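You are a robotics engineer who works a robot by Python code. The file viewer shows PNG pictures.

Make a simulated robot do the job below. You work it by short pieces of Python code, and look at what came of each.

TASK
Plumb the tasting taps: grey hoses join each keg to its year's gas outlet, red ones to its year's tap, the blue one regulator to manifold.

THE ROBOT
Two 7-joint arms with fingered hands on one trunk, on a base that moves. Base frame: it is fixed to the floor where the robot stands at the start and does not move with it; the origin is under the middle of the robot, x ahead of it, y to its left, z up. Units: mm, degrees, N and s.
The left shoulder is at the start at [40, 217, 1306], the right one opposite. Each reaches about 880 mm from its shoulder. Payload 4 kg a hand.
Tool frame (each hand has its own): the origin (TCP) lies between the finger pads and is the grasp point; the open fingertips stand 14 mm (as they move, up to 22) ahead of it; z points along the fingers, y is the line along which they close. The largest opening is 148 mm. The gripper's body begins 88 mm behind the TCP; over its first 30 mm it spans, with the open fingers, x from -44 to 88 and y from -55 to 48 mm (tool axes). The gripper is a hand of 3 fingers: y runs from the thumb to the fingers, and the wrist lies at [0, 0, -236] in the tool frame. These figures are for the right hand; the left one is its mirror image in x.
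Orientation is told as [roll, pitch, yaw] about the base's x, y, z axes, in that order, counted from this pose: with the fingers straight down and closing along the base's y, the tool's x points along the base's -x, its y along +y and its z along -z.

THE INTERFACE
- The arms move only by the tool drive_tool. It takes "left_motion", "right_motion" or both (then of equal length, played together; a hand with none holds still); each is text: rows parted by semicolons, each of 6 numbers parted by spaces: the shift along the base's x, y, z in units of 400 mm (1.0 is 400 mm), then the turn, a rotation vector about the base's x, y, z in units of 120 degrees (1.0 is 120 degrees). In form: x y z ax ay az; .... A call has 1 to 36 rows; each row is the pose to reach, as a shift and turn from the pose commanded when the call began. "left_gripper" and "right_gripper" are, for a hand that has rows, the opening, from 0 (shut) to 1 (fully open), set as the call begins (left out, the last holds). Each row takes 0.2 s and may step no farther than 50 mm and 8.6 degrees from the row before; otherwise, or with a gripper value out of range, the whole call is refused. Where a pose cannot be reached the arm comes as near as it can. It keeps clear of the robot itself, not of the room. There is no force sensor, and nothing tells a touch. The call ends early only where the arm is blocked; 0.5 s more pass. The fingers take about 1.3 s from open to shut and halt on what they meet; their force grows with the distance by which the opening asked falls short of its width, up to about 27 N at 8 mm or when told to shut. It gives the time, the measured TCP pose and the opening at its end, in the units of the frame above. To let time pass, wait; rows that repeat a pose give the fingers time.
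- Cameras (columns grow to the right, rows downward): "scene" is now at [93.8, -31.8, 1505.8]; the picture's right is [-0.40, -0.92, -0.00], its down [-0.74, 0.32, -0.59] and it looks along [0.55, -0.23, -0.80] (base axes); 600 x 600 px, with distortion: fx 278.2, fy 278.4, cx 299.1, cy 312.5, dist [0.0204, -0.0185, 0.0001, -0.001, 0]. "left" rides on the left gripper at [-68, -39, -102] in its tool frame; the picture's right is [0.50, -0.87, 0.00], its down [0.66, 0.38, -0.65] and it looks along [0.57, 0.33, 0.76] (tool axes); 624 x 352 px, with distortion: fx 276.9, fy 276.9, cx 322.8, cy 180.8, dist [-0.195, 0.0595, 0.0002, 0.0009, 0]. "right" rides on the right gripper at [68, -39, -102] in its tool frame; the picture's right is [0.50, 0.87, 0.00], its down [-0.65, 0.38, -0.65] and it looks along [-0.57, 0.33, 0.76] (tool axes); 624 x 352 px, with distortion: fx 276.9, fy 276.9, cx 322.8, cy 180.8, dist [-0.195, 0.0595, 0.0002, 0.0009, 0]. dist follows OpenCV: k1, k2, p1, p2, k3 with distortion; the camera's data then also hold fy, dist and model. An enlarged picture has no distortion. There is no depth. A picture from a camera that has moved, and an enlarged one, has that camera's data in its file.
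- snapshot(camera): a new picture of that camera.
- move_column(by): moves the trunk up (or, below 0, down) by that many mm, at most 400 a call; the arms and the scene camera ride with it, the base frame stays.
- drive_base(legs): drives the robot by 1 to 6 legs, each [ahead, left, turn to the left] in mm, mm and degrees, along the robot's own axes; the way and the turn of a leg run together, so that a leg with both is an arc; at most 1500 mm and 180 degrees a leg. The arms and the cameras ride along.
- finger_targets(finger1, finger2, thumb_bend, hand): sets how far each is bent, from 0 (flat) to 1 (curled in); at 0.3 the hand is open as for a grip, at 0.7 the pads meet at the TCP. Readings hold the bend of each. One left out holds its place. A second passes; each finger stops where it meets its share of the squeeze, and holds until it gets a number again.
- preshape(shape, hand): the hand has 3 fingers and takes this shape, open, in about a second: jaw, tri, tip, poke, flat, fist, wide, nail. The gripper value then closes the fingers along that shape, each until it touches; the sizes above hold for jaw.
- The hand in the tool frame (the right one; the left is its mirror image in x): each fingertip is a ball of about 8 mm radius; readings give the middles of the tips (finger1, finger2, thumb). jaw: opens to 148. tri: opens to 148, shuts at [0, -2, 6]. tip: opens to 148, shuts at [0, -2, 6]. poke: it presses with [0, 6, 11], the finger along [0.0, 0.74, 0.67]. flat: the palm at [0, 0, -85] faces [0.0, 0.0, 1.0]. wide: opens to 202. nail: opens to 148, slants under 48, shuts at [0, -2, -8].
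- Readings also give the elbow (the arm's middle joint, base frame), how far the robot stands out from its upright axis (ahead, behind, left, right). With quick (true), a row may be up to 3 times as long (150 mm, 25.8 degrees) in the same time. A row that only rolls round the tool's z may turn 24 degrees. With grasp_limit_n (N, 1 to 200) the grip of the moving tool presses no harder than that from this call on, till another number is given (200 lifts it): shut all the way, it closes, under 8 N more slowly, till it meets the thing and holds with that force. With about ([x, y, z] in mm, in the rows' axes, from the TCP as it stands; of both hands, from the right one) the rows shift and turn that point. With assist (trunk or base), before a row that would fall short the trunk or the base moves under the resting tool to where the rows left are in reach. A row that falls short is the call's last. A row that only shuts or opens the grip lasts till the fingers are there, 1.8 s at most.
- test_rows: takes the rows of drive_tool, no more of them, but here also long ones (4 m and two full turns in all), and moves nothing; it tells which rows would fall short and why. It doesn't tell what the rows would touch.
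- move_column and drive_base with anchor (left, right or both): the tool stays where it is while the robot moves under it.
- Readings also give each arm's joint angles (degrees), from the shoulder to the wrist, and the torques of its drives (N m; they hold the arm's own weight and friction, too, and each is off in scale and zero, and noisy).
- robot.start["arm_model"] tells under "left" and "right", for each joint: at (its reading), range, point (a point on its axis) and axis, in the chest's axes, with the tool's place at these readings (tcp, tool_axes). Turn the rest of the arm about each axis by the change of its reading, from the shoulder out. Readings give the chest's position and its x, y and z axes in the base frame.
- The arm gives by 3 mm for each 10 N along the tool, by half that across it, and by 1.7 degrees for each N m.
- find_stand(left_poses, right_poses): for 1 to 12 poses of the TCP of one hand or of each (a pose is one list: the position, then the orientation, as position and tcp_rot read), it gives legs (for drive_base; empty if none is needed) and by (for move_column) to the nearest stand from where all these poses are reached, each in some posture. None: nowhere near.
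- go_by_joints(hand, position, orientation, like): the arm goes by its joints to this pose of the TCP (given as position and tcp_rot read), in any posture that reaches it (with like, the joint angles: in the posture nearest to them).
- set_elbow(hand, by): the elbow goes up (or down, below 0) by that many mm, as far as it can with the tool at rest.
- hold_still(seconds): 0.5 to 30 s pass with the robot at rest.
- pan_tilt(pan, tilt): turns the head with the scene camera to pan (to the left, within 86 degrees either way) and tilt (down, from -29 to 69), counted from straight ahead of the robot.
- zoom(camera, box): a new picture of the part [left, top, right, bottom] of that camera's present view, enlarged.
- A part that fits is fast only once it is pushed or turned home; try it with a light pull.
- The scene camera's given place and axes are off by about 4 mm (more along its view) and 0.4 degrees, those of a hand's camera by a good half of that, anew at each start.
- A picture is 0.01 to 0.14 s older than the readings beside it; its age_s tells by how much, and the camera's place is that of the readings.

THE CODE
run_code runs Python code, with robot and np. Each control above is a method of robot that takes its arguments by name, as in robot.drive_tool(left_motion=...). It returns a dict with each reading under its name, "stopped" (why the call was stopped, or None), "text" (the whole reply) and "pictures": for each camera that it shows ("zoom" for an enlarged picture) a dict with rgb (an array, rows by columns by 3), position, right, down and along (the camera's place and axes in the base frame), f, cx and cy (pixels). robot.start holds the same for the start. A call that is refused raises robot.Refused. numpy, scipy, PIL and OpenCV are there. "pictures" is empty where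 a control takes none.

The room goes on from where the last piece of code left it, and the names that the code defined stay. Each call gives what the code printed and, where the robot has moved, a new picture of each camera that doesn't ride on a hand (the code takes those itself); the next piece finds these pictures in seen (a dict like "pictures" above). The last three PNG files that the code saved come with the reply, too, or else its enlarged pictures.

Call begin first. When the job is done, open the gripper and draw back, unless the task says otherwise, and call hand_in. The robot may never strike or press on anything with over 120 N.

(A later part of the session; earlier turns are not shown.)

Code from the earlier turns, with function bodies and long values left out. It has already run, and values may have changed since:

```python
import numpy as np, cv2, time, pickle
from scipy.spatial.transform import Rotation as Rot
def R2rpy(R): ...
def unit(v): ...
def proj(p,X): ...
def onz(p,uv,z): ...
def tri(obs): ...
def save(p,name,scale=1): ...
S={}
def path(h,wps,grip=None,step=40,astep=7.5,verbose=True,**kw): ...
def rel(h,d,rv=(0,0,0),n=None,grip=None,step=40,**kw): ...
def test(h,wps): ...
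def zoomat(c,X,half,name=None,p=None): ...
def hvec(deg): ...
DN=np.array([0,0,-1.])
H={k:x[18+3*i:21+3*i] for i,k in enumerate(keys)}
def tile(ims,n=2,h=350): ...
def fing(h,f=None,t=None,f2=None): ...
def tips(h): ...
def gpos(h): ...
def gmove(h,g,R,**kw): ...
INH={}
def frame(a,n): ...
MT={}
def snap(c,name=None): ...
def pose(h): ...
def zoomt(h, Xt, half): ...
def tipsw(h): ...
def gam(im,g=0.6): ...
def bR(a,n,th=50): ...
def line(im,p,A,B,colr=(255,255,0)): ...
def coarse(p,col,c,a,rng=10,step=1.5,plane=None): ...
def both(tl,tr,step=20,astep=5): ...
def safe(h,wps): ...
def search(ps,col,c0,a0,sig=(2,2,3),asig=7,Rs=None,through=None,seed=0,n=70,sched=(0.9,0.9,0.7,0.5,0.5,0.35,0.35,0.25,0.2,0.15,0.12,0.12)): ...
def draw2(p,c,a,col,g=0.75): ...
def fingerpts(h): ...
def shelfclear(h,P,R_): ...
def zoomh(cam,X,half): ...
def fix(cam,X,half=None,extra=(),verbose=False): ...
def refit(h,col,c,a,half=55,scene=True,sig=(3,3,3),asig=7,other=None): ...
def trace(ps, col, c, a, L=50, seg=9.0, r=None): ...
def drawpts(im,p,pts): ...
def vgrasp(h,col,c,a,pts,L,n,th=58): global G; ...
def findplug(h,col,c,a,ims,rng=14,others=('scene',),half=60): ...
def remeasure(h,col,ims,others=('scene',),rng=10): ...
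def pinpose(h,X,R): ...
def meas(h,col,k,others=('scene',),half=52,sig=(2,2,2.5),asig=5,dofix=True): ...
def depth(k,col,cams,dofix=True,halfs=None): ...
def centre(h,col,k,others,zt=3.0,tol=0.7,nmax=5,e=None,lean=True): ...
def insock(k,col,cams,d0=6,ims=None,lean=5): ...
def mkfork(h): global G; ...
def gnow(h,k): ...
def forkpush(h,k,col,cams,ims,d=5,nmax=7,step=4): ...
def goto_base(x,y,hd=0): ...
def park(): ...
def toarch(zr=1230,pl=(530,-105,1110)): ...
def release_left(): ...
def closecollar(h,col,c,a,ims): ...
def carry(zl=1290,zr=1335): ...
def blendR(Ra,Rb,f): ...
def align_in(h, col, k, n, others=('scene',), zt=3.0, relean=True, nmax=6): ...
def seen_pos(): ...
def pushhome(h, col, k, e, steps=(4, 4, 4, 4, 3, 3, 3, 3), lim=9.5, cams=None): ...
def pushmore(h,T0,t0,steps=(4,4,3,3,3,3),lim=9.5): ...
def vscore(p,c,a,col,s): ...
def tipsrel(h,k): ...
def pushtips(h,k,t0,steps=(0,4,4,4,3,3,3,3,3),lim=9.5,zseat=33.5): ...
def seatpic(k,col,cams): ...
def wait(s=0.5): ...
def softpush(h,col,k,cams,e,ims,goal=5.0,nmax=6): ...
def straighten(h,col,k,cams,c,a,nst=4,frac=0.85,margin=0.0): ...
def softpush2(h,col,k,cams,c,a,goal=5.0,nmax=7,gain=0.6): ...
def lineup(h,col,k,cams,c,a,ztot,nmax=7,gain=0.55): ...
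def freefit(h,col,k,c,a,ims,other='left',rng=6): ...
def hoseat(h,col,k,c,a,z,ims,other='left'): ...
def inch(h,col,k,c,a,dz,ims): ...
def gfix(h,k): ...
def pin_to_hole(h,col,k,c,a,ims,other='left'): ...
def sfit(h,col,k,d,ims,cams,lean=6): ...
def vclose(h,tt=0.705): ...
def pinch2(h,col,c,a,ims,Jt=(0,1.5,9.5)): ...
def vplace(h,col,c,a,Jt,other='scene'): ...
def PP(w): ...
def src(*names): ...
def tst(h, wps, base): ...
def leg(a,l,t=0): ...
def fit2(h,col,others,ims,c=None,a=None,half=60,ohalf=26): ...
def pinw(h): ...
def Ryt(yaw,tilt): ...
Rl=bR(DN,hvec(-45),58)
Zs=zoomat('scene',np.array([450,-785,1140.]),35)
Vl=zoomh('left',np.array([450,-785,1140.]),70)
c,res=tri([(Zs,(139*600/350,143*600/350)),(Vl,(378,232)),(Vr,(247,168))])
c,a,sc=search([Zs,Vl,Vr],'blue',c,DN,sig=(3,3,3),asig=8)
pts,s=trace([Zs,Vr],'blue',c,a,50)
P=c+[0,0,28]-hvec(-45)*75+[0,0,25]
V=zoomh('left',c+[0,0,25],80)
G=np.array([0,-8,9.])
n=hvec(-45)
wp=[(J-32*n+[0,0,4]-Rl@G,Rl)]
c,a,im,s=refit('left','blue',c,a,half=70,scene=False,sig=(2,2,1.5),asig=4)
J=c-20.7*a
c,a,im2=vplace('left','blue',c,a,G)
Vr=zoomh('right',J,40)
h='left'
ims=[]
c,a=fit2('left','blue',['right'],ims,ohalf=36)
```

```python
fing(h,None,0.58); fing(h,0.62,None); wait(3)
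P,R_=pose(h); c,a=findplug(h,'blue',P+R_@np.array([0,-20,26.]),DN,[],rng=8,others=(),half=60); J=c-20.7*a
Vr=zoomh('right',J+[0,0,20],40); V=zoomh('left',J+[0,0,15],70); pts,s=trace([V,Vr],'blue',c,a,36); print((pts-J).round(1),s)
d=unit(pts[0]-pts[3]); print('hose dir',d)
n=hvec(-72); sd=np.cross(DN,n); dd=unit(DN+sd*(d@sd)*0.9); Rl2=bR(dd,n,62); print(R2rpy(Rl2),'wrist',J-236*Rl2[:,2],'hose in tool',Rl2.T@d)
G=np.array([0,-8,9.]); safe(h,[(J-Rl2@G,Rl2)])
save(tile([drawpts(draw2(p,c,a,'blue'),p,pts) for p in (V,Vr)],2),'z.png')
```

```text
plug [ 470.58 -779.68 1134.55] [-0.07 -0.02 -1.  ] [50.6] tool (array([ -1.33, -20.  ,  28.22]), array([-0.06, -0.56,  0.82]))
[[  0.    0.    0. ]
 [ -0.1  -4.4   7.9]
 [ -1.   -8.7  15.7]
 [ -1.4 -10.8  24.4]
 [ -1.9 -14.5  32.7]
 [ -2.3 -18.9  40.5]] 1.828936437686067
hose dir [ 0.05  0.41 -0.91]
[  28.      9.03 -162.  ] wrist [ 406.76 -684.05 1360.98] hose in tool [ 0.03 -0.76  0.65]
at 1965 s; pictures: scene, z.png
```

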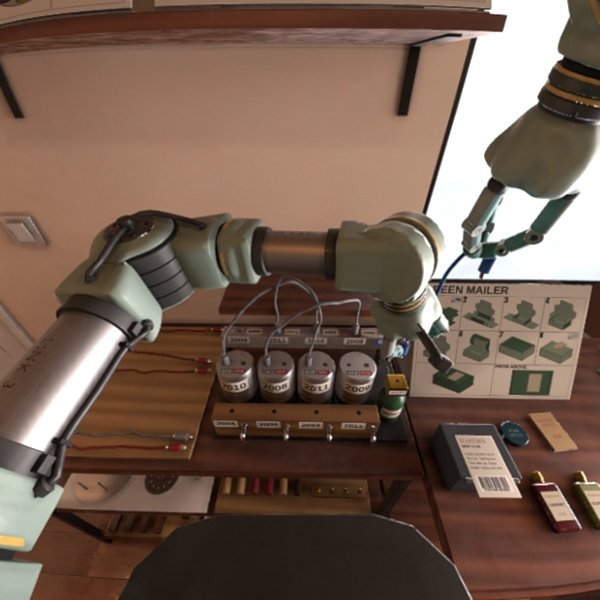

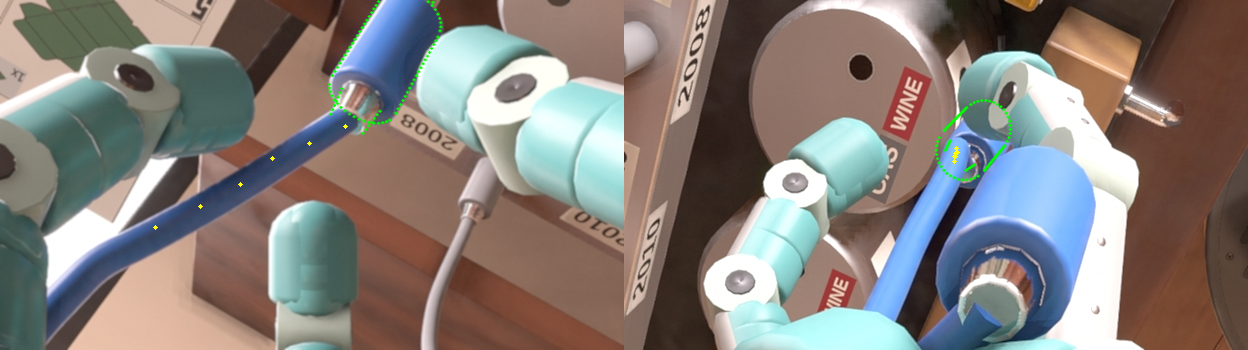

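```python
Rl2=bR(dd,n,64); gmove(h,J,Rl2,step=6,astep=3); wait(3)
c,a,im2=vplace(h,'blue',c,a,(0,-8.5,9)); ims=[im2]
fing(h,0.66,0.60); fing(h,0.71,None); print(tips(h).ravel()); ims.append(gam(zoomt(h,[0,-4,14],50)['rgb']))
fing(h,None,0.665); print(tips(h).ravel()); fing(h,None,0.705); wait(1); print(tips(h).ravel())
INH['left']=(np.array([0,-11,31.]),unit([0,-0.3,0.95]))
c,a=fit2('left','blue',['right'],ims,ohalf=36,half=50)
save(tile(ims,2),'z.png')
```

```text
left at [ 470.8 -782.2 1167.8] rpy [  26.2    9.1 -161.8] err [-0.58  0.77  1.16] 0.3 gap 32.3
J tool [-0.93 -7.04  7.18] [-0.02  0.02 -1.  ] [56.5]
J tool [-1.43 -8.3   7.99] [-0.    0.02 -1.  ] [58.0]
J tool [-1.21 -8.97  6.68] [ 0.01  0.01 -1.  ] [57.8]
[ -9.3   3.8   5.7   9.3   4.7   6.4  -0.3 -26.9   6.4]
[ -9.3   3.8   5.7   9.3   4.7   6.4  -0.5 -16.4   6.3]
[ -9.1   5.1   5.9   9.    5.    6.4  -0.5 -12.4   7.3]
left plug [ 470.8  -783.37 1135.19] [-0.03  0.05 -1.  ] [41, 12] tool (array([ -3.19, -13.83,  33.64]), array([-0.18, -0.48,  0.86])) J tool [ 0.52 -3.87 15.88]
at 1984 s; pictures: scene, z.png
```

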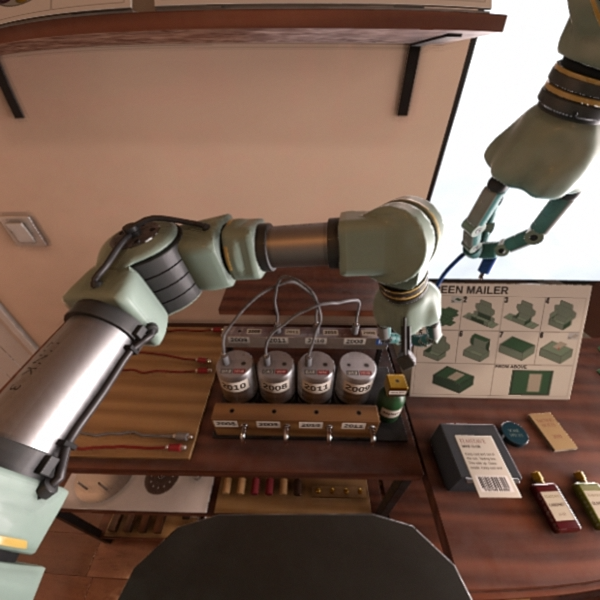

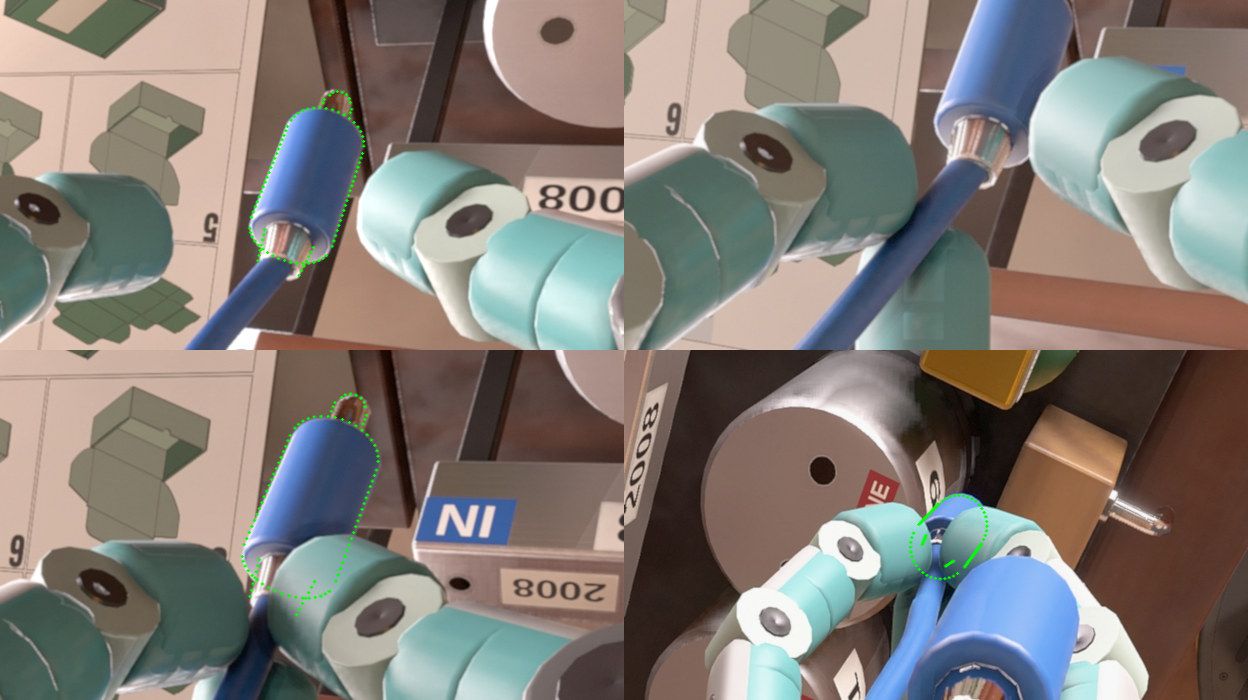

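```python
fing(h,None,0.57); fing(h,0.63,None); wait(4)
def monoz(h,col,c,a,z,rng=6):
    V=zoomh(h,c,60); c=coarse(V,col,c,a,rng,1.5); c,a,sc=search([V],col,c,DN,sig=(2,2,2),asig=2.5)
    d=unit(c-V['position']); c2=c+d*(z-c[2])/d[2]; P,R_=V['tcp']
    print('mono',c,'atz',c2,sc,'J tool',R_.T@(c2+[0,0,20.7]-P)); return c2,draw2(V,c,a,col),(P,R_)
c,im,(P,R_)=monoz(h,'blue',np.array([469.5,-778.5,1135.6]),DN,1135.6); ims=[im]
rel(h,R_@(R_.T@(c+[0,0,20.7]-P)-np.array([0,-10.5,9])),n=4); wait(3)
c,im,(P,R_)=monoz(h,'blue',c,DN,1135.6); ims.append(im)
save(tile(ims,2),'z.png')
```

```text
mono [ 469.41 -778.02 1137.29] atz [ 471.2  -778.86 1135.6 ] [57.5] J tool [ 1.94 -8.45 13.41]
mono [ 470.1  -778.57 1136.31] atz [ 470.85 -778.92 1135.6 ] [57.6] J tool [ -0.6  -10.17   7.94]
at 1996 s; pictures: scene, z.png
```

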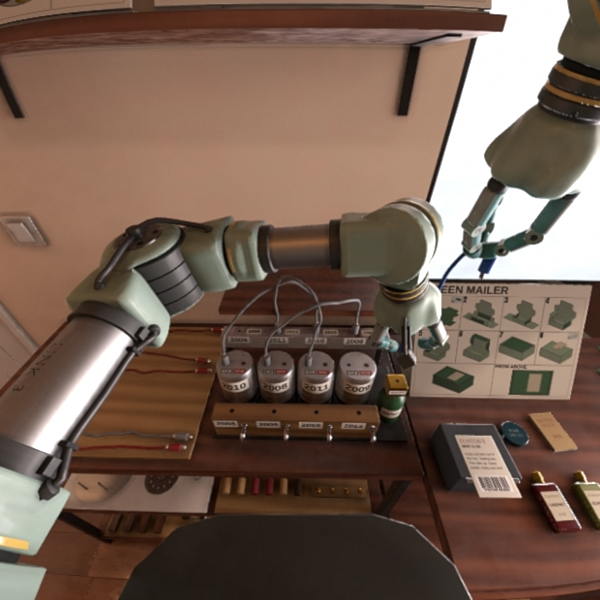

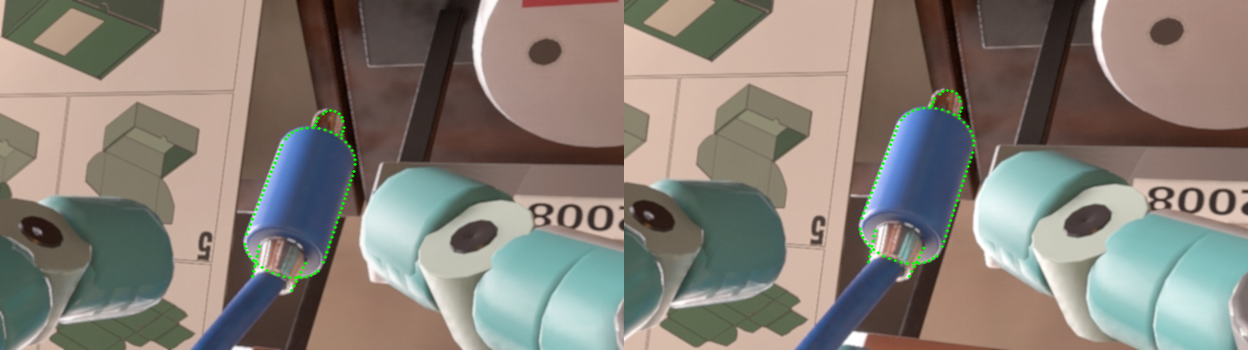

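```python
ims=[]
fing(h,0.66,0.59); fing(h,0.71,None); print(tips(h).ravel()); ims.append(gam(zoomt(h,[0,-4,14],50)['rgb']))
if abs(tips(h)[0,0]-tips(h)[1,0])<15.5:
    fing(h,None,0.665); print(tips(h).ravel()); fing(h,None,0.705); wait(1); print(tips(h).ravel())
    INH['left']=(np.array([0,-11,31.]),unit([0,-0.3,0.95]))
    c,a=fit2('left','blue',['right'],ims,ohalf=36,half=50)
save(tile(ims,2),'z.png')
```

```text
[ -6.4   2.5   6.2   6.7   2.7   5.   -0.1 -27.9   5.4]
[ -6.4   2.5   6.2   6.5   4.5   4.6  -0.6 -16.4   5.7]
[ -7.    5.3   5.9   7.    4.8   6.1   0.3 -13.2   8.1]
left plug [ 477.05 -785.4  1137.41] [ 0.32 -0.15 -0.93] [27, 11] tool (array([  0.19, -11.34,  28.81]), array([ 0.11, -0.2 ,  0.97])) J tool [-2.03 -7.11  8.67]
at 2001 s; pictures: scene, z.png
```

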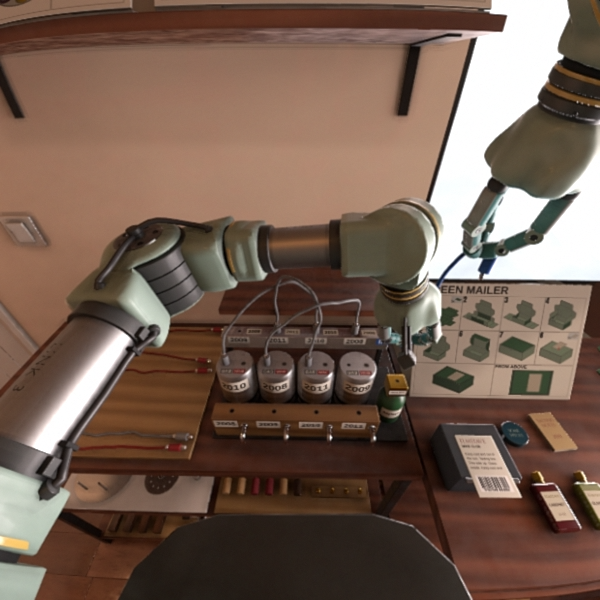

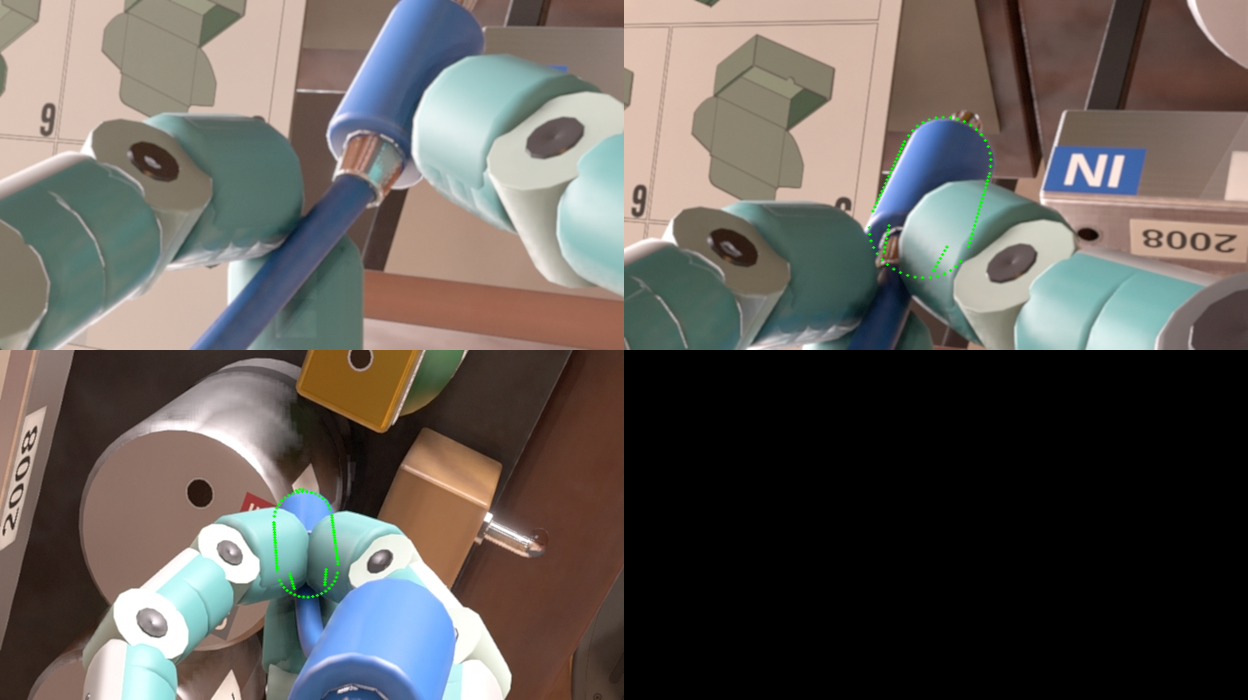

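```python
Rl3=bR(DN,hvec(-72),70)
def Rxt(R_,deg): return Rot.from_euler('x',deg,degrees=True).as_matrix()@R_
l1=(np.array([478,-745,1235.]),Rl3); r1=(np.array([455,-865,1335.]),Ryt(80,16))
l2=(np.array([485,-730,1300.]),Rl3); r2=(np.array([470,-880,1290.]),Rxt(Ryt(80,14),12))
r3=(np.array([490,-860,1200.]),Rxt(Ryt(80,10),28))
safe('left',[l1,l2]); safe('right',[r1,r2,r3])
both(l1,r1,step=10,astep=3); both(l2,r2,step=10,astep=3); print(tips('left').ravel(),tips('right').ravel())
both(l2,r3,step=10,astep=3); wait(1); print(tips('left').ravel(),tips('right').ravel())
save(tile([gam(snap('left')['rgb']),gam(snap('right')['rgb'])],2,h=400),'z.png')
```

```text
left at [ 476.7 -745.1 1235.6] err [-1.3 -0.1  0.6] 0.3 q [ 105.   -1.  -78.   83.  130. -101.   46.] elbow [ 401. -401. 1390.]
right at [ 454.4 -865.8 1336.4] err [-0.6 -0.8  1.4] 0.4 q [ 128.   52.  -88.  107.  157. -132.  -65.] elbow [  243. -1070.  1444.]
left at [ 485.  -730.1 1298.1] err [ 0.  -0.1 -1.9] 0.0 q [ 110.   -0.  -74.   77.  137. -108.   44.] elbow [ 391. -393. 1424.]
right at [ 470.2 -877.7 1288.3] err [ 0.2  2.3 -1.7] 0.5 q [ 114.   61.  -80.  108.  149. -120.  -75.] elbow [  237. -1101.  1382.]
[ -7.2   5.8   5.4   7.3   5.3   6.3  -0.6 -11.7   8.4] [ 1.8  2.8  3.3 -4.6  1.8  6.6 -0.2 -7.8  6. ]
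left at [ 486.1 -729.9 1301.4] err [1.1 0.1 1.4] 0.1 q [ 110.   -0.  -74.   76.  138. -108.   44.] elbow [ 387. -395. 1429.]
right at [ 491.5 -861.7 1203.6] err [ 1.5 -1.7  3.6] 0.4 q [  93.   65.  -72.  105.  141. -100.  -94.] elbow [  226. -1121.  1315.]
[-9.9  2.8  7.3  9.   8.8  6.2 -0.1 -7.9  4.9] [ 1.8  2.8  3.3 -4.6  1.8  6.6 -0.2 -7.8  6. ]
at 2011 s; pictures: scene, z.png
```

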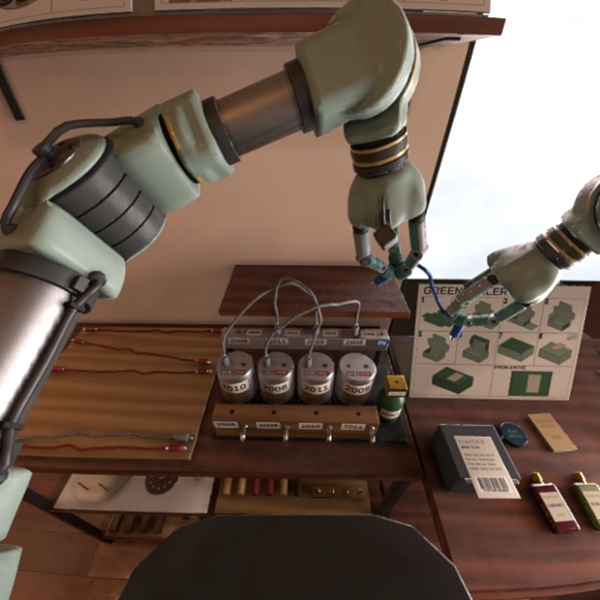

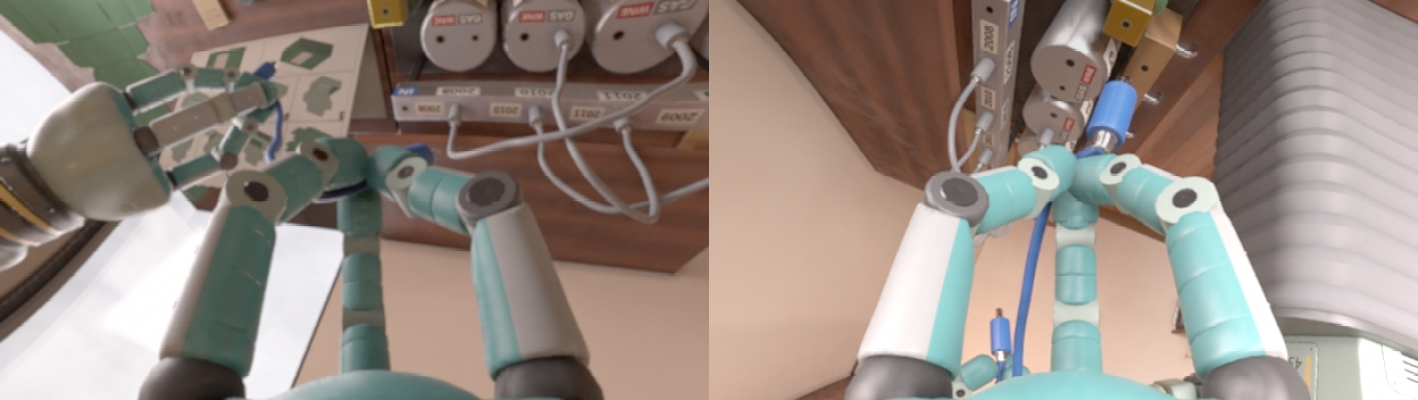

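```python
P,R_=pose('left')
ims=[gam(zoomt('left',[4,-2,10],45)['rgb']),gam(zoomat('scene',P+[0,0,-10],22)['rgb']),gam(zoomh('right',P+[0,0,-15],30)['rgb'])]
save(tile(ims,2,h=420),'z.png'); print(S['left_bend'])
```

```text
[0.68, 0.67, 0.7]
at 2011 s; pictures: z.png
```

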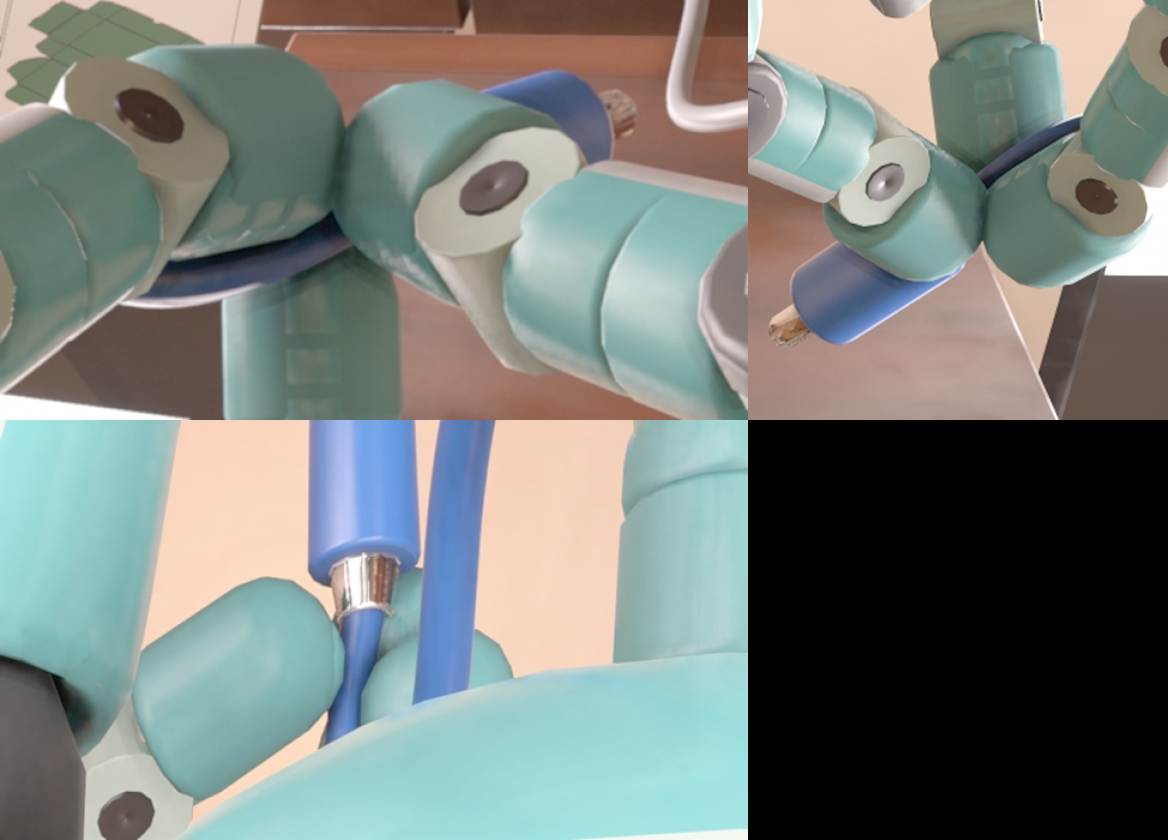

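```python
Zs=zoomat('scene',P+[0,10,-25],18); Vl=zoomt('left',[10,-10,20],45); Vr=zoomh('right',P+[0,10,-30],42)
P,R_=Vl['tcp']; best=[]
for i,at in enumerate([(0.45,-0.7,0.55),(0.3,-0.6,0.75),(0.5,-0.8,0.3)]):
    at=unit(at); c0=P+R_@(np.array([2,0,7.])+at*30); c0=coarse(Zs,'blue',c0,R_@at,8,1.5)
    c1,a1,sc=search([Zs,Vl,Vr],'blue',c0,R_@at,sig=(4,4,4),asig=12,seed=i); best.append((sum(sc),c1,a1,sc))
s,c,a,sc=max(best,key=lambda x:x[0]); c,a,sc=search([Zs,Vl,Vr],'blue',c,a,sig=(1.5,1.5,1.5),asig=4)
INH['left']=(R_.T@(c-P),R_.T@a); print(c,a,sc,INH['left'],'J',R_.T@(c-20.7*a-P))
save(tile([draw2(p,c,a,'blue') for p in (Zs,Vl,Vr)],3,h=350),'z.png')
```

```text
[ 497.4  -722.06 1272.07] [ 0.33  0.52 -0.78] [34.1, 7.0, 44.8] (array([ 13.36, -13.27,  26.43]), array([ 0.48, -0.64,  0.6 ])) J [ 3.43 -0.03 14.  ]
at 2011 s; pictures: z.png
```

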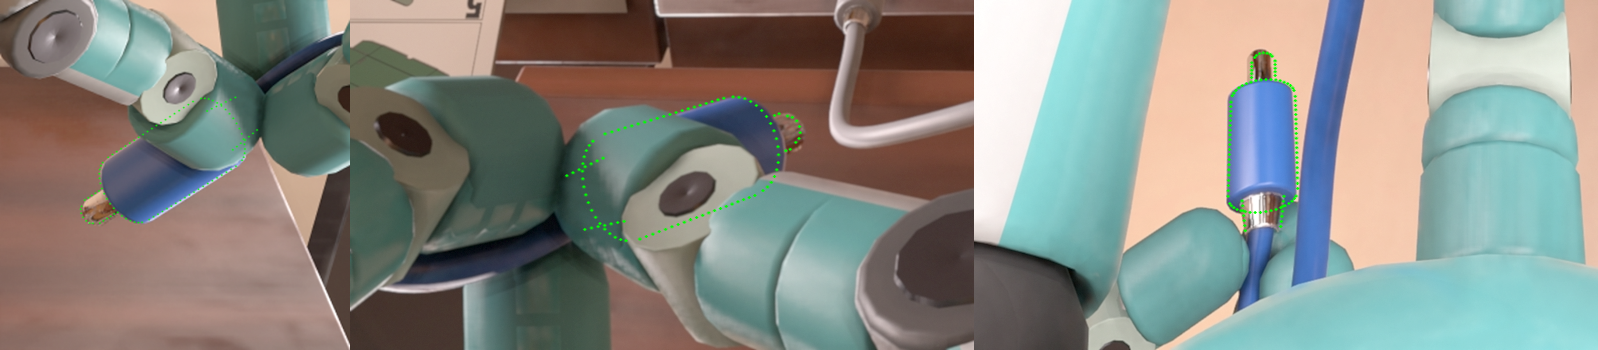

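```python
def handpts(h,P,R_):
    X=fingerpts(h); r=np.full(len(X),11.); r[::21]=8.5
    b=np.array([[0,0,z] for z in np.arange(-135,-260,-15.)]); X=np.vstack([X,b]); r=np.r_[r,np.full(len(b),48.)]
    return X@R_.T+P,r
def segclear(A,B,X,r):
    d=B-A; t=np.clip((X-A)@d/(d@d),0,1); return (np.linalg.norm(X-A-np.outer(t,d),axis=1)-r).min()
def campose(h,P,R_): return dict(position=P+R_@MT[h][0],right=R_@MT[h][1][0],down=R_@MT[h][1][1],along=R_@MT[h][1][2],f=276.9,cx=322.8,cy=180.8,dist=np.array([-0.195,0.0595,0.0002,0.0009,0]))
def vis(h,P,R_,targets,others=()):
    q=campose(h,P,R_); X,r=handpts(h,P,R_); n=len(fingerpts(h)); X,r=X[:n],r[:n]
    for o in others: X=np.vstack([X,o[0]]); r=np.r_[r,o[1]]
    return [round(float(segclear(q['position'],T,X,r)),1) for T in targets],proj(q,targets[0]).round(0)
k='MIN'
aw=unit([np.radians(3),0,-1]); Rm=frame(aw,hvec(-14))@frame(INH['left'][1],[0,0,1]).T
Pm=pinpose('left',H[k]+[0,0,2],Rm)[0]; print(Pm,R2rpy(Rm),'tips',(Pm+tips('left')@Rm.T-H[k]).round(1),'shelf',shelfclear('left',Pm,Rm),shelfclear('left',Pm-[0,0,13],Rm))
print('left cam',campose('left',Pm,Rm)['position'],vis('left',Pm,Rm,[H[k],H[k]+[0,0,14],H[k]+[0,0,30]]))
wpL=[(Pm+[-70,30,200],Rm),(Pm+[-45,0,25],Rm),(Pm,Rm),(Pm-[0,0,14],Rm)]; print(test('left',wpL)[:150])
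Lp=handpts('left',Pm,Rm); out=[]
for dx in (-60,-40,-20):
  for dy,dz in ((-140,90),(-125,115),(-105,140)):
    for yaw in (60,80,100):
      for tl in (0,14,28):
        P=H[k]+[dx,dy,dz]; R_=Rxt(Ryt(yaw,10),tl); own=(np.array([P+R_@[14,-2,10]+[0,0,-z] for z in (5,15,25,35)]),np.full(4,8.))
        v,uv=vis('right',P,R_,[H[k],H[k]+[0,0,14],H[k]+[0,0,30]],[Lp,own]); Xr,rr=handpts('right',P,R_)
        cl=(np.linalg.norm(Xr[:,None]-Lp[0][None],axis=2)-rr[:,None]-Lp[1][None]).min()
        if 30<uv[1]<320: out.append((min(v),dx,dy,dz,yaw,tl,v,uv,round(cl)))
for o in sorted(out,key=lambda x:-x[0])[:12]: print(o)
```

```text
[ 598.44 -793.34 1089.95] [ 50.19 -29.16 -81.41] tips [[ -4.4  -8.9  59. ]
 [ -4.3  10.4  54.4]
 [-13.8  -4.9  48.4]] shelf 2.708838570978431 2.708838570978431
left cam [ 502.69 -850.53 1153.6 ] ([1.2, -2.0, -6.3], array([387., 133.]))
every row is in reach
left fingertips at the last pose, as now bent (base frame): [[607.0, -802.0, 1079.0], [608.0, -783.0, 1074.0], [597.0, -798.0, 1
(9.0, -60, -125, 115, 100, 28, [19.9, 17.0, 9.0], array([263.,  83.]), 84)
(8.7, -20, -105, 140, 100, 28, [12.3, 12.5, 8.7], array([314.,  84.]), 64)
(8.2, -40, -125, 115, 100, 28, [15.1, 11.8, 8.2], array([279.,  95.]), 81)
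(8.2, -40, -105, 140, 80, 28, [14.7, 14.4, 8.2], array([305.,  78.]), 65)
(8.2, -40, -105, 140, 100, 28, [21.6, 16.1, 8.2], array([299.,  71.]), 66)
(7.7, -60, -105, 140, 100, 28, [22.3, 14.9, 7.7], array([283.,  58.]), 69)
(7.2, -60, -105, 140, 80, 28, [22.9, 14.9, 7.2], array([287.,  71.]), 68)
(6.9, -20, -140, 90, 80, 0, [6.9, 9.1, 9.0], array([273., 211.]), 64)
(6.3, -60, -140, 90, 100, 28, [12.2, 9.5, 6.3], array([245., 105.]), 96)
(6.1, -60, -105, 140, 60, 28, [15.1, 14.3, 6.1], array([295.,  81.]), 68)
(6.0, -60, -140, 90, 60, 0, [8.5, 10.2, 6.0], array([282., 213.]), 68)
(5.9, -40, -105, 140, 60, 28, [5.9, 6.1, 6.4], array([314.,  82.]), 65)
at 2011 s; pictures: scene
```

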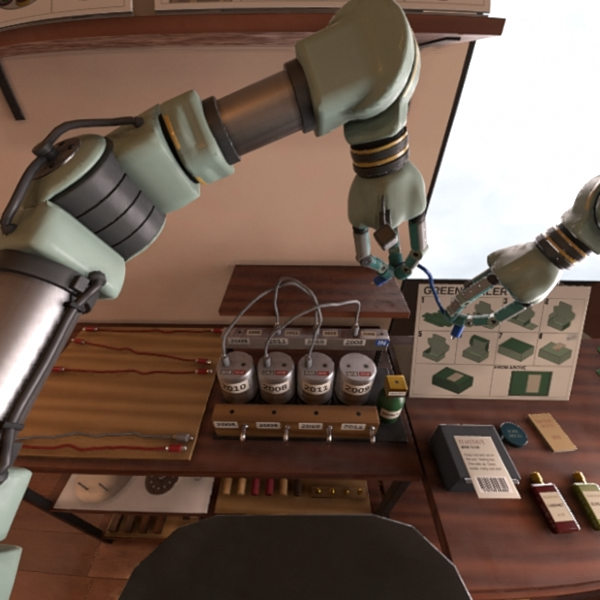

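```python
Rr=Rxt(Ryt(95,10),28); PRm=H[k]+[-40,-125,115]
l1=(Pm+[-85,35,170],blendR(pose('left')[1],Rm,0.6)); r1=(np.array([495,-890,1235.]),Rr)
l2=(Pm+[-60,5,90],Rm); r2=(PRm+[-50,0,55],Rr)
l3=(Pm+[-40,0,14],Rm); r3=(PRm+[-25,0,10],Rr)
safe('left',[l1,l2,l3]); safe('right',[r1,r2,r3,(PRm,Rr)])
for l,r in ((l1,r1),(l2,r2),(l3,r3)):
    both(l,r,step=10,astep=3); print(tips('left').ravel(),tips('right').ravel())
wait(1); ims=[]
print(fix('left',H['MIN']+[-20,0,0],110,verbose=True),fix('right',H['MIN']+[-20,0,0],100,verbose=True))
c,a=fit2('left','blue',['right'],ims,ohalf=32)
ims+=[gam(snap('left')['rgb']),gam(snap('right')['rgb'])]
save(tile(ims,2),'z.png')
```

```text
left at [ 511.7 -758.9 1259.7] err [-1.74 -0.56 -0.25] 0.5 q [110.   3. -87. 102.  93. -85. 114.] elbow [ 397. -379. 1419.]
right at [ 493.9 -888.8 1234.9] err [-1.1  1.2 -0.1] 0.3 q [  95.   65.  -69.  100.  147. -109. -107.] elbow [  227. -1121.  1321.]
[-8.9  1.9  6.2  9.8  7.2  6.1 -0.2 -8.8  6.4] [ 1.8  2.8  3.3 -4.6  1.8  6.6 -0.2 -7.8  6. ]
left at [ 538.2 -787.4 1181.5] err [-0.24  0.94  1.55] 0.3 q [ 105.  -12. -101.   98.   78. -101.  171.] elbow [ 389. -474. 1381.]
right at [ 521.5 -918.8 1203.9] err [-0.11 -0.69  0.3 ] 0.3 q [  90.   65.  -68.   92.  144. -108. -116.] elbow [  232. -1116.  1309.]
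[-7.3  2.1  5.5  9.8  8.2  7.7 -0.2 -8.8  6.4] [ 1.8  2.8  3.3 -4.6  1.8  6.6 -0.2 -7.8  6. ]
left at [ 558.5 -793.2 1103.4] err [ 0.06  0.14 -0.55] 0.3 q [  86.  -12.  -96.   92.   63. -105.  164.] elbow [ 400. -469. 1266.]
right at [ 547.  -917.1 1157.8] err [ 0.39  1.01 -0.8 ] 0.4 q [  87.   63.  -71.   89.  139. -101. -124.] elbow [  247. -1111.  1290.]
[-7.3  2.1  5.5  9.8  8.2  7.7 -0.2 -8.8  6.4] [ 1.8  2.8  3.3 -4.6  1.8  6.6 -0.2 -7.8  6. ]
left fix [ 0.04 -0.38 -0.11  0.01  0.   -0.01] ['REG']
right fix [ 0.85 -0.12 -0.5  -0.    0.04  0.  ] ['MIN', 'W2009', 'REG']
1 3
left plug [ 577.08 -800.51 1072.91] [ 0.41 -0.32 -0.85] [27, 51] tool (array([  6.34, -12.54,  31.31]), array([ 0.09, -0.48,  0.87])) J tool [ 4.52 -2.57 13.26]
at 2025 s; pictures: scene, z.png
```

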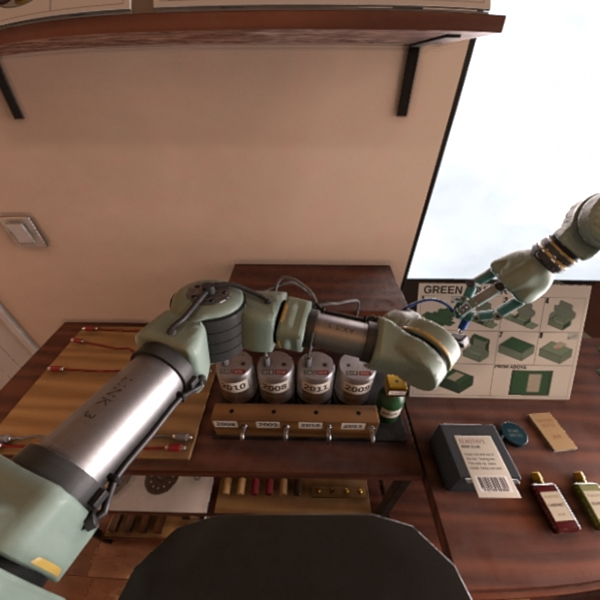

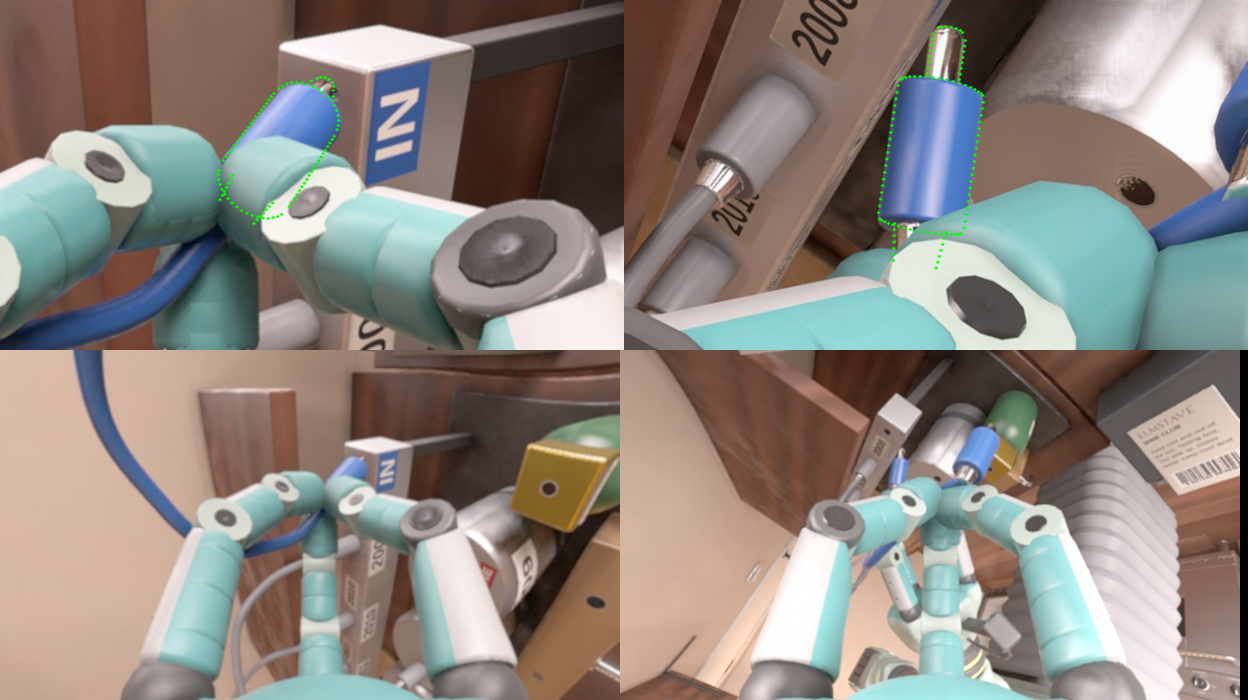

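```python
Rf2=bR(DN,hvec(3),50); l=pinpose('left',H[k]+[-32,0,14],Rf2); r=(l[0]+[-8,-128,72],Rxt(Ryt(100,10),28)); print(l[0],r[0])
safe('left',[l]); safe('right',[r]); both(l,r,step=6,astep=2.5); wait(1); print(tips('left').ravel(),tips('right').ravel())
ims=[]; fix('left',H['MIN']+[-20,0,0],110); fix('right',H['MIN']+[-20,0,0],100)
c,a=fit2('left','blue',['right'],ims,ohalf=32)
ims+=[gam(snap('left')['rgb']),gam(snap('right')['rgb'])]
save(tile(ims,2),'z.png'); print('pin',c+24.2*a-H[k],'tips',(tipsw('left')-H[k]).round(1))
```

```text
[ 564.92 -802.34 1103.3 ] [ 556.92 -930.34 1175.3 ]
left at [ 564.9 -801.9 1104.6] err [-0.02  0.44  1.3 ] 0.2 q [  92.  -22.  -93.   68.   88. -109.  129.] elbow [ 375. -528. 1302.]
right at [ 554.9 -928.  1177. ] err [-2.02  2.34  1.7 ] 0.6 q [  88.   61.  -70.   84.  142. -106. -129.] elbow [  254. -1107.  1296.]
[-7.4  2.7  6.1 10.9  4.6  8.3 -0.2 -8.8  6.4] [ 1.8  2.8  3.3 -4.6  1.8  6.6 -0.2 -7.8  6. ]
left plug [ 586.38 -806.49 1075.99] [ 0.61 -0.19 -0.77] [32, 50] tool (array([-4.07, -3.06, 34.87]), array([-0.22, -0.04,  0.97])) J tool [ 0.57 -2.3  14.71]
pin [-10.44 -17.95  23.78] tips [[-39.2 -17.6  68.1]
 [-37.3   0.9  67.7]
 [-48.1 -10.8  60.5]]
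at 2030 s; pictures: scene, z.png
```

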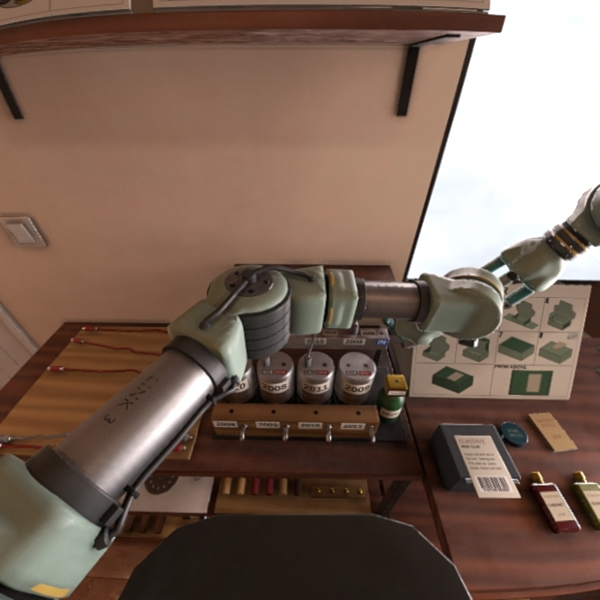

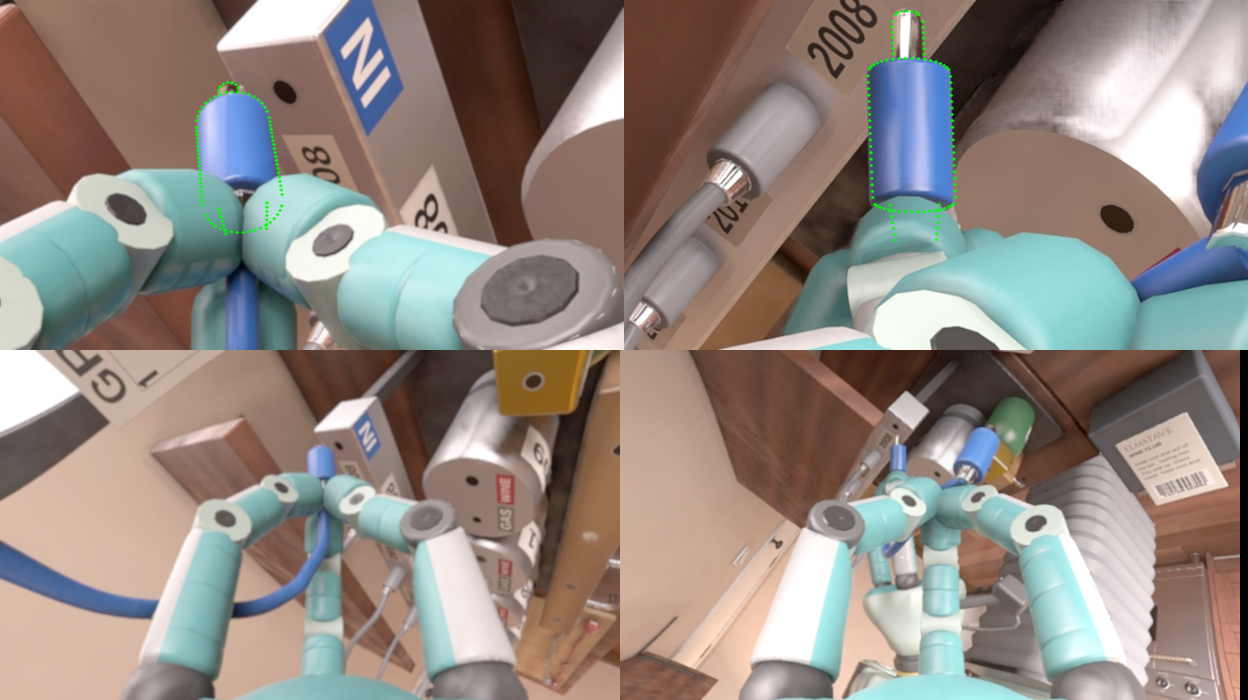

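```python
G=np.array([1.5,0.5,7.]); g=gpos('left'); print(g-H[k])
Rm2=frame(DN,hvec(-8))@frame(unit([0.37,-0.58,0.73]),[0,0,1]).T
g=H[k]+[-42,0,66]; l=(g-Rm2@G,Rm2); r=(g+[28,-128,92],Rxt(Ryt(60,10),24))
safe('left',[l]); safe('right',[r]); both(l,r,step=6,astep=2.5); wait(1); print(tips('left').ravel(),tips('right').ravel())
INH['left']=(np.array([6.,-12,31]),unit([0.2,-0.45,0.87]))
def lookL():
    ims=[]; fix('left',H[k]+[-20,0,0],110); fix('right',H[k]+[-20,0,0],100)
    c,a=fit2('left','blue',['right'],ims,ohalf=32)
    ims+=[gam(snap('left')['rgb']),gam(snap('right')['rgb'])]
    save(tile(ims,2),'z.png'); print('pin',c+24.2*a-H[k],'lean',np.degrees(np.arcsin(a[:2])),'tips',(tipsw('left')-H[k]).round(1).tolist()); return c,a
c,a=lookL()
```

```text
[-40.74  -8.72  66.01]
left at [ 562.8 -793.6 1104.4] err [-2.12  0.4  -0.56] 0.6 q [  89.  -15.  -92.   81.   80. -106.  155.] elbow [ 396. -490. 1289.]
right at [ 596.6 -920.3 1192.7] err [-1.01  0.81  1.1 ] 0.5 q [  97.   53.  -79.   73.  142. -108.  -91.] elbow [  290. -1075.  1329.]
[-7.4  2.7  6.1 11.4  6.2  7.7 -0.2 -8.8  6.4] [ 1.8  2.8  3.3 -4.6  1.8  6.6 -0.2 -7.8  6. ]
left plug [ 584.49 -796.74 1068.61] [ 0.45  0.05 -0.89] [26, 12] tool (array([ 4.46, -8.07, 40.42]), array([ 0.24, -0.18,  0.95])) J tool [-0.58 -4.31 20.7 ]
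pin [-16.16  -2.38  13.47] lean [26.9   2.97] tips [[-39.7, -6.4, 70.6], [-41.3, 11.8, 64.7], [-49.3, -5.1, 61.2]]
at 2035 s; pictures: scene, z.png
```

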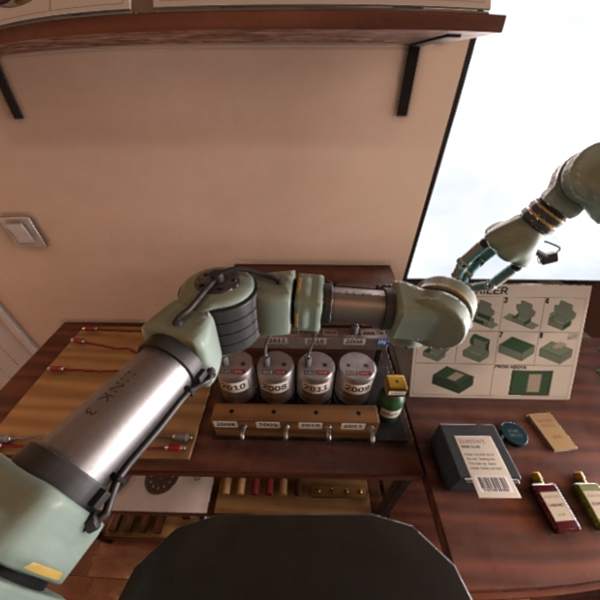

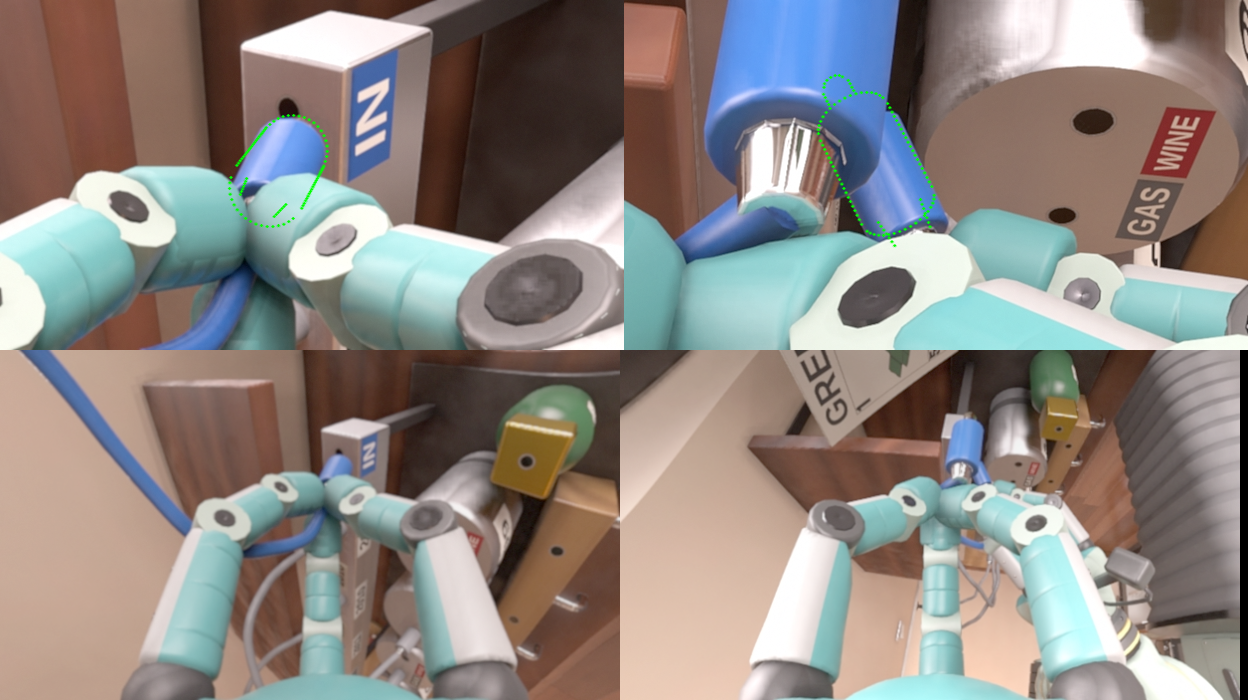

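```python
V=snap('left'); Vz=zoomh('left',H[k],60)
print('front edge',onz(Vz,proj(Vz,H[k]+[-19,0,0]),H[k][2])-H[k])
Pfin=H[k]+[-4,0,54]-Rm2@G; Lp=handpts('left',Pfin,Rm2); out=[]
for dx in (-40,-20,0):
  for dy,dz in ((-135,115),(-120,135),(-105,150)):
    for yaw in (70,80,90,100):
      for tl in (20,28,36):
        P=H[k]+[dx,dy,dz]; R_=Rxt(Ryt(yaw,10),tl); own=(np.array([P+R_@[17,-3,14]+[0,0,-z] for z in (5,15,25,35)]),np.full(4,9.))
        v,uv=vis('right',P,R_,[H[k],H[k]+[0,0,14],H[k]+[0,0,30]],[Lp,own]); q=campose('right',P,R_)['position']
        xs=H[k][0]+(q[0]-H[k][0])*63/(q[2]-H[k][2])
        if 30<uv[1]<320 and xs<614: out.append((min(v),dx,dy,dz,yaw,tl,v,uv))
for o in sorted(out,key=lambda x:-x[0])[:8]: print(o)
im=gam(Vz['rgb'])
for dx in (-20,-15,-10,10,15,20): im=line(im,Vz,H[k]+[dx,-10,0],H[k]+[dx,10,0])
save(im,'z.png')
```

```text
front edge [-19.   0.   0.]
(9.0, -40, -135, 115, 90, 36, [15.0, 14.6, 9.0], array([295.,  86.]))
(9.0, -40, -135, 115, 100, 36, [18.6, 17.0, 9.0], array([290.,  81.]))
(7.9, -40, -120, 135, 90, 36, [15.5, 15.8, 7.9], array([307.,  65.]))
(7.9, -40, -120, 135, 100, 36, [18.4, 17.6, 7.9], array([306.,  63.]))
(7.7, -40, -120, 135, 80, 36, [12.4, 12.1, 7.7], array([310.,  68.]))
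(7.4, -40, -120, 135, 70, 36, [8.5, 8.4, 7.4], array([312.,  70.]))
(7.3, -40, -135, 115, 80, 36, [11.3, 11.7, 7.3], array([301.,  90.]))
(7.1, -40, -120, 135, 90, 28, [14.9, 15.1, 7.1], array([295.,  86.]))
at 2035 s; pictures: z.png
```

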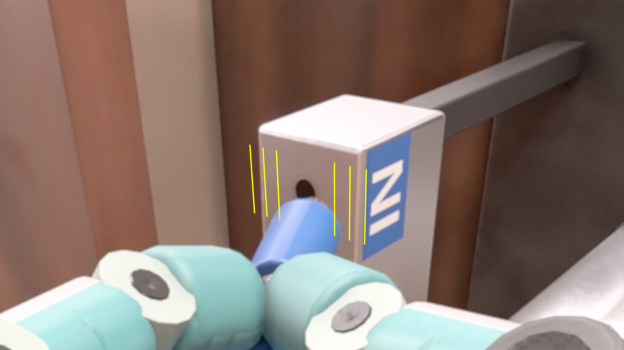

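```python
g=H[k]+[-62,0,48]; l=(g-Rm2@G,Rm2); r=(H[k]+[-42,-122,128],Rxt(Ryt(85,10),30))
safe('left',[l]); safe('right',[r]); 
both((pose('left')[0]+[-18,0,0],Rm2),((pose('right')[0]+r[0])/2,blendR(pose('right')[1],r[1],0.5)),step=6,astep=2.5)
both(l,r,step=6,astep=2.5); wait(1); print(tips('left').ravel(),tips('right').ravel())
INH['left']=(np.array([4.,-7,35]),unit([0.2,-0.18,0.95]))
c,a=lookL()
```

```text
left at [ 545.6 -793.9 1103.2] err [-0.37 -0.37 -1.29] 0.3 q [  90.  -15.  -92.   85.   81. -108.  160.] elbow [ 394. -486. 1290.]
right at [ 583.4 -917.5 1177.6] err [0.24 0.81 0.6 ] 0.3 q [  92.   56.  -75.   78.  141. -105. -103.] elbow [  276. -1090.  1312.]
left at [ 543.9 -792.3 1087.3] err [-1.02  1.7   0.34] 0.4 q [  88.  -15.  -93.   85.   79. -108.  160.] elbow [ 397. -486. 1279.]
right at [ 568.6 -914.3 1161.2] err [-1.01  0.81 -0.4 ] 0.5 q [  87.   59.  -70.   82.  141. -102. -117.] elbow [  263. -1101.  1291.]
[-7.4  2.7  6.1 11.4  6.2  7.7 -0.2 -8.8  6.4] [ 1.8  2.8  3.3 -4.6  1.8  6.6 -0.2 -7.8  6. ]
left plug [ 563.41 -796.43 1056.58] [ 0.51 -0.2  -0.83] [26, 36] tool (array([ 3.38, -6.42, 35.61]), array([-0.01, -0.22,  0.98])) J tool [ 3.54 -1.82 15.43]
pin [-35.76  -8.26   2.82] lean [ 30.93 -11.75] tips [[-59.2, -5.9, 53.7], [-60.7, 12.2, 47.5], [-68.7, -4.7, 44.2]]
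at 2040 s; pictures: scene, z.png
```

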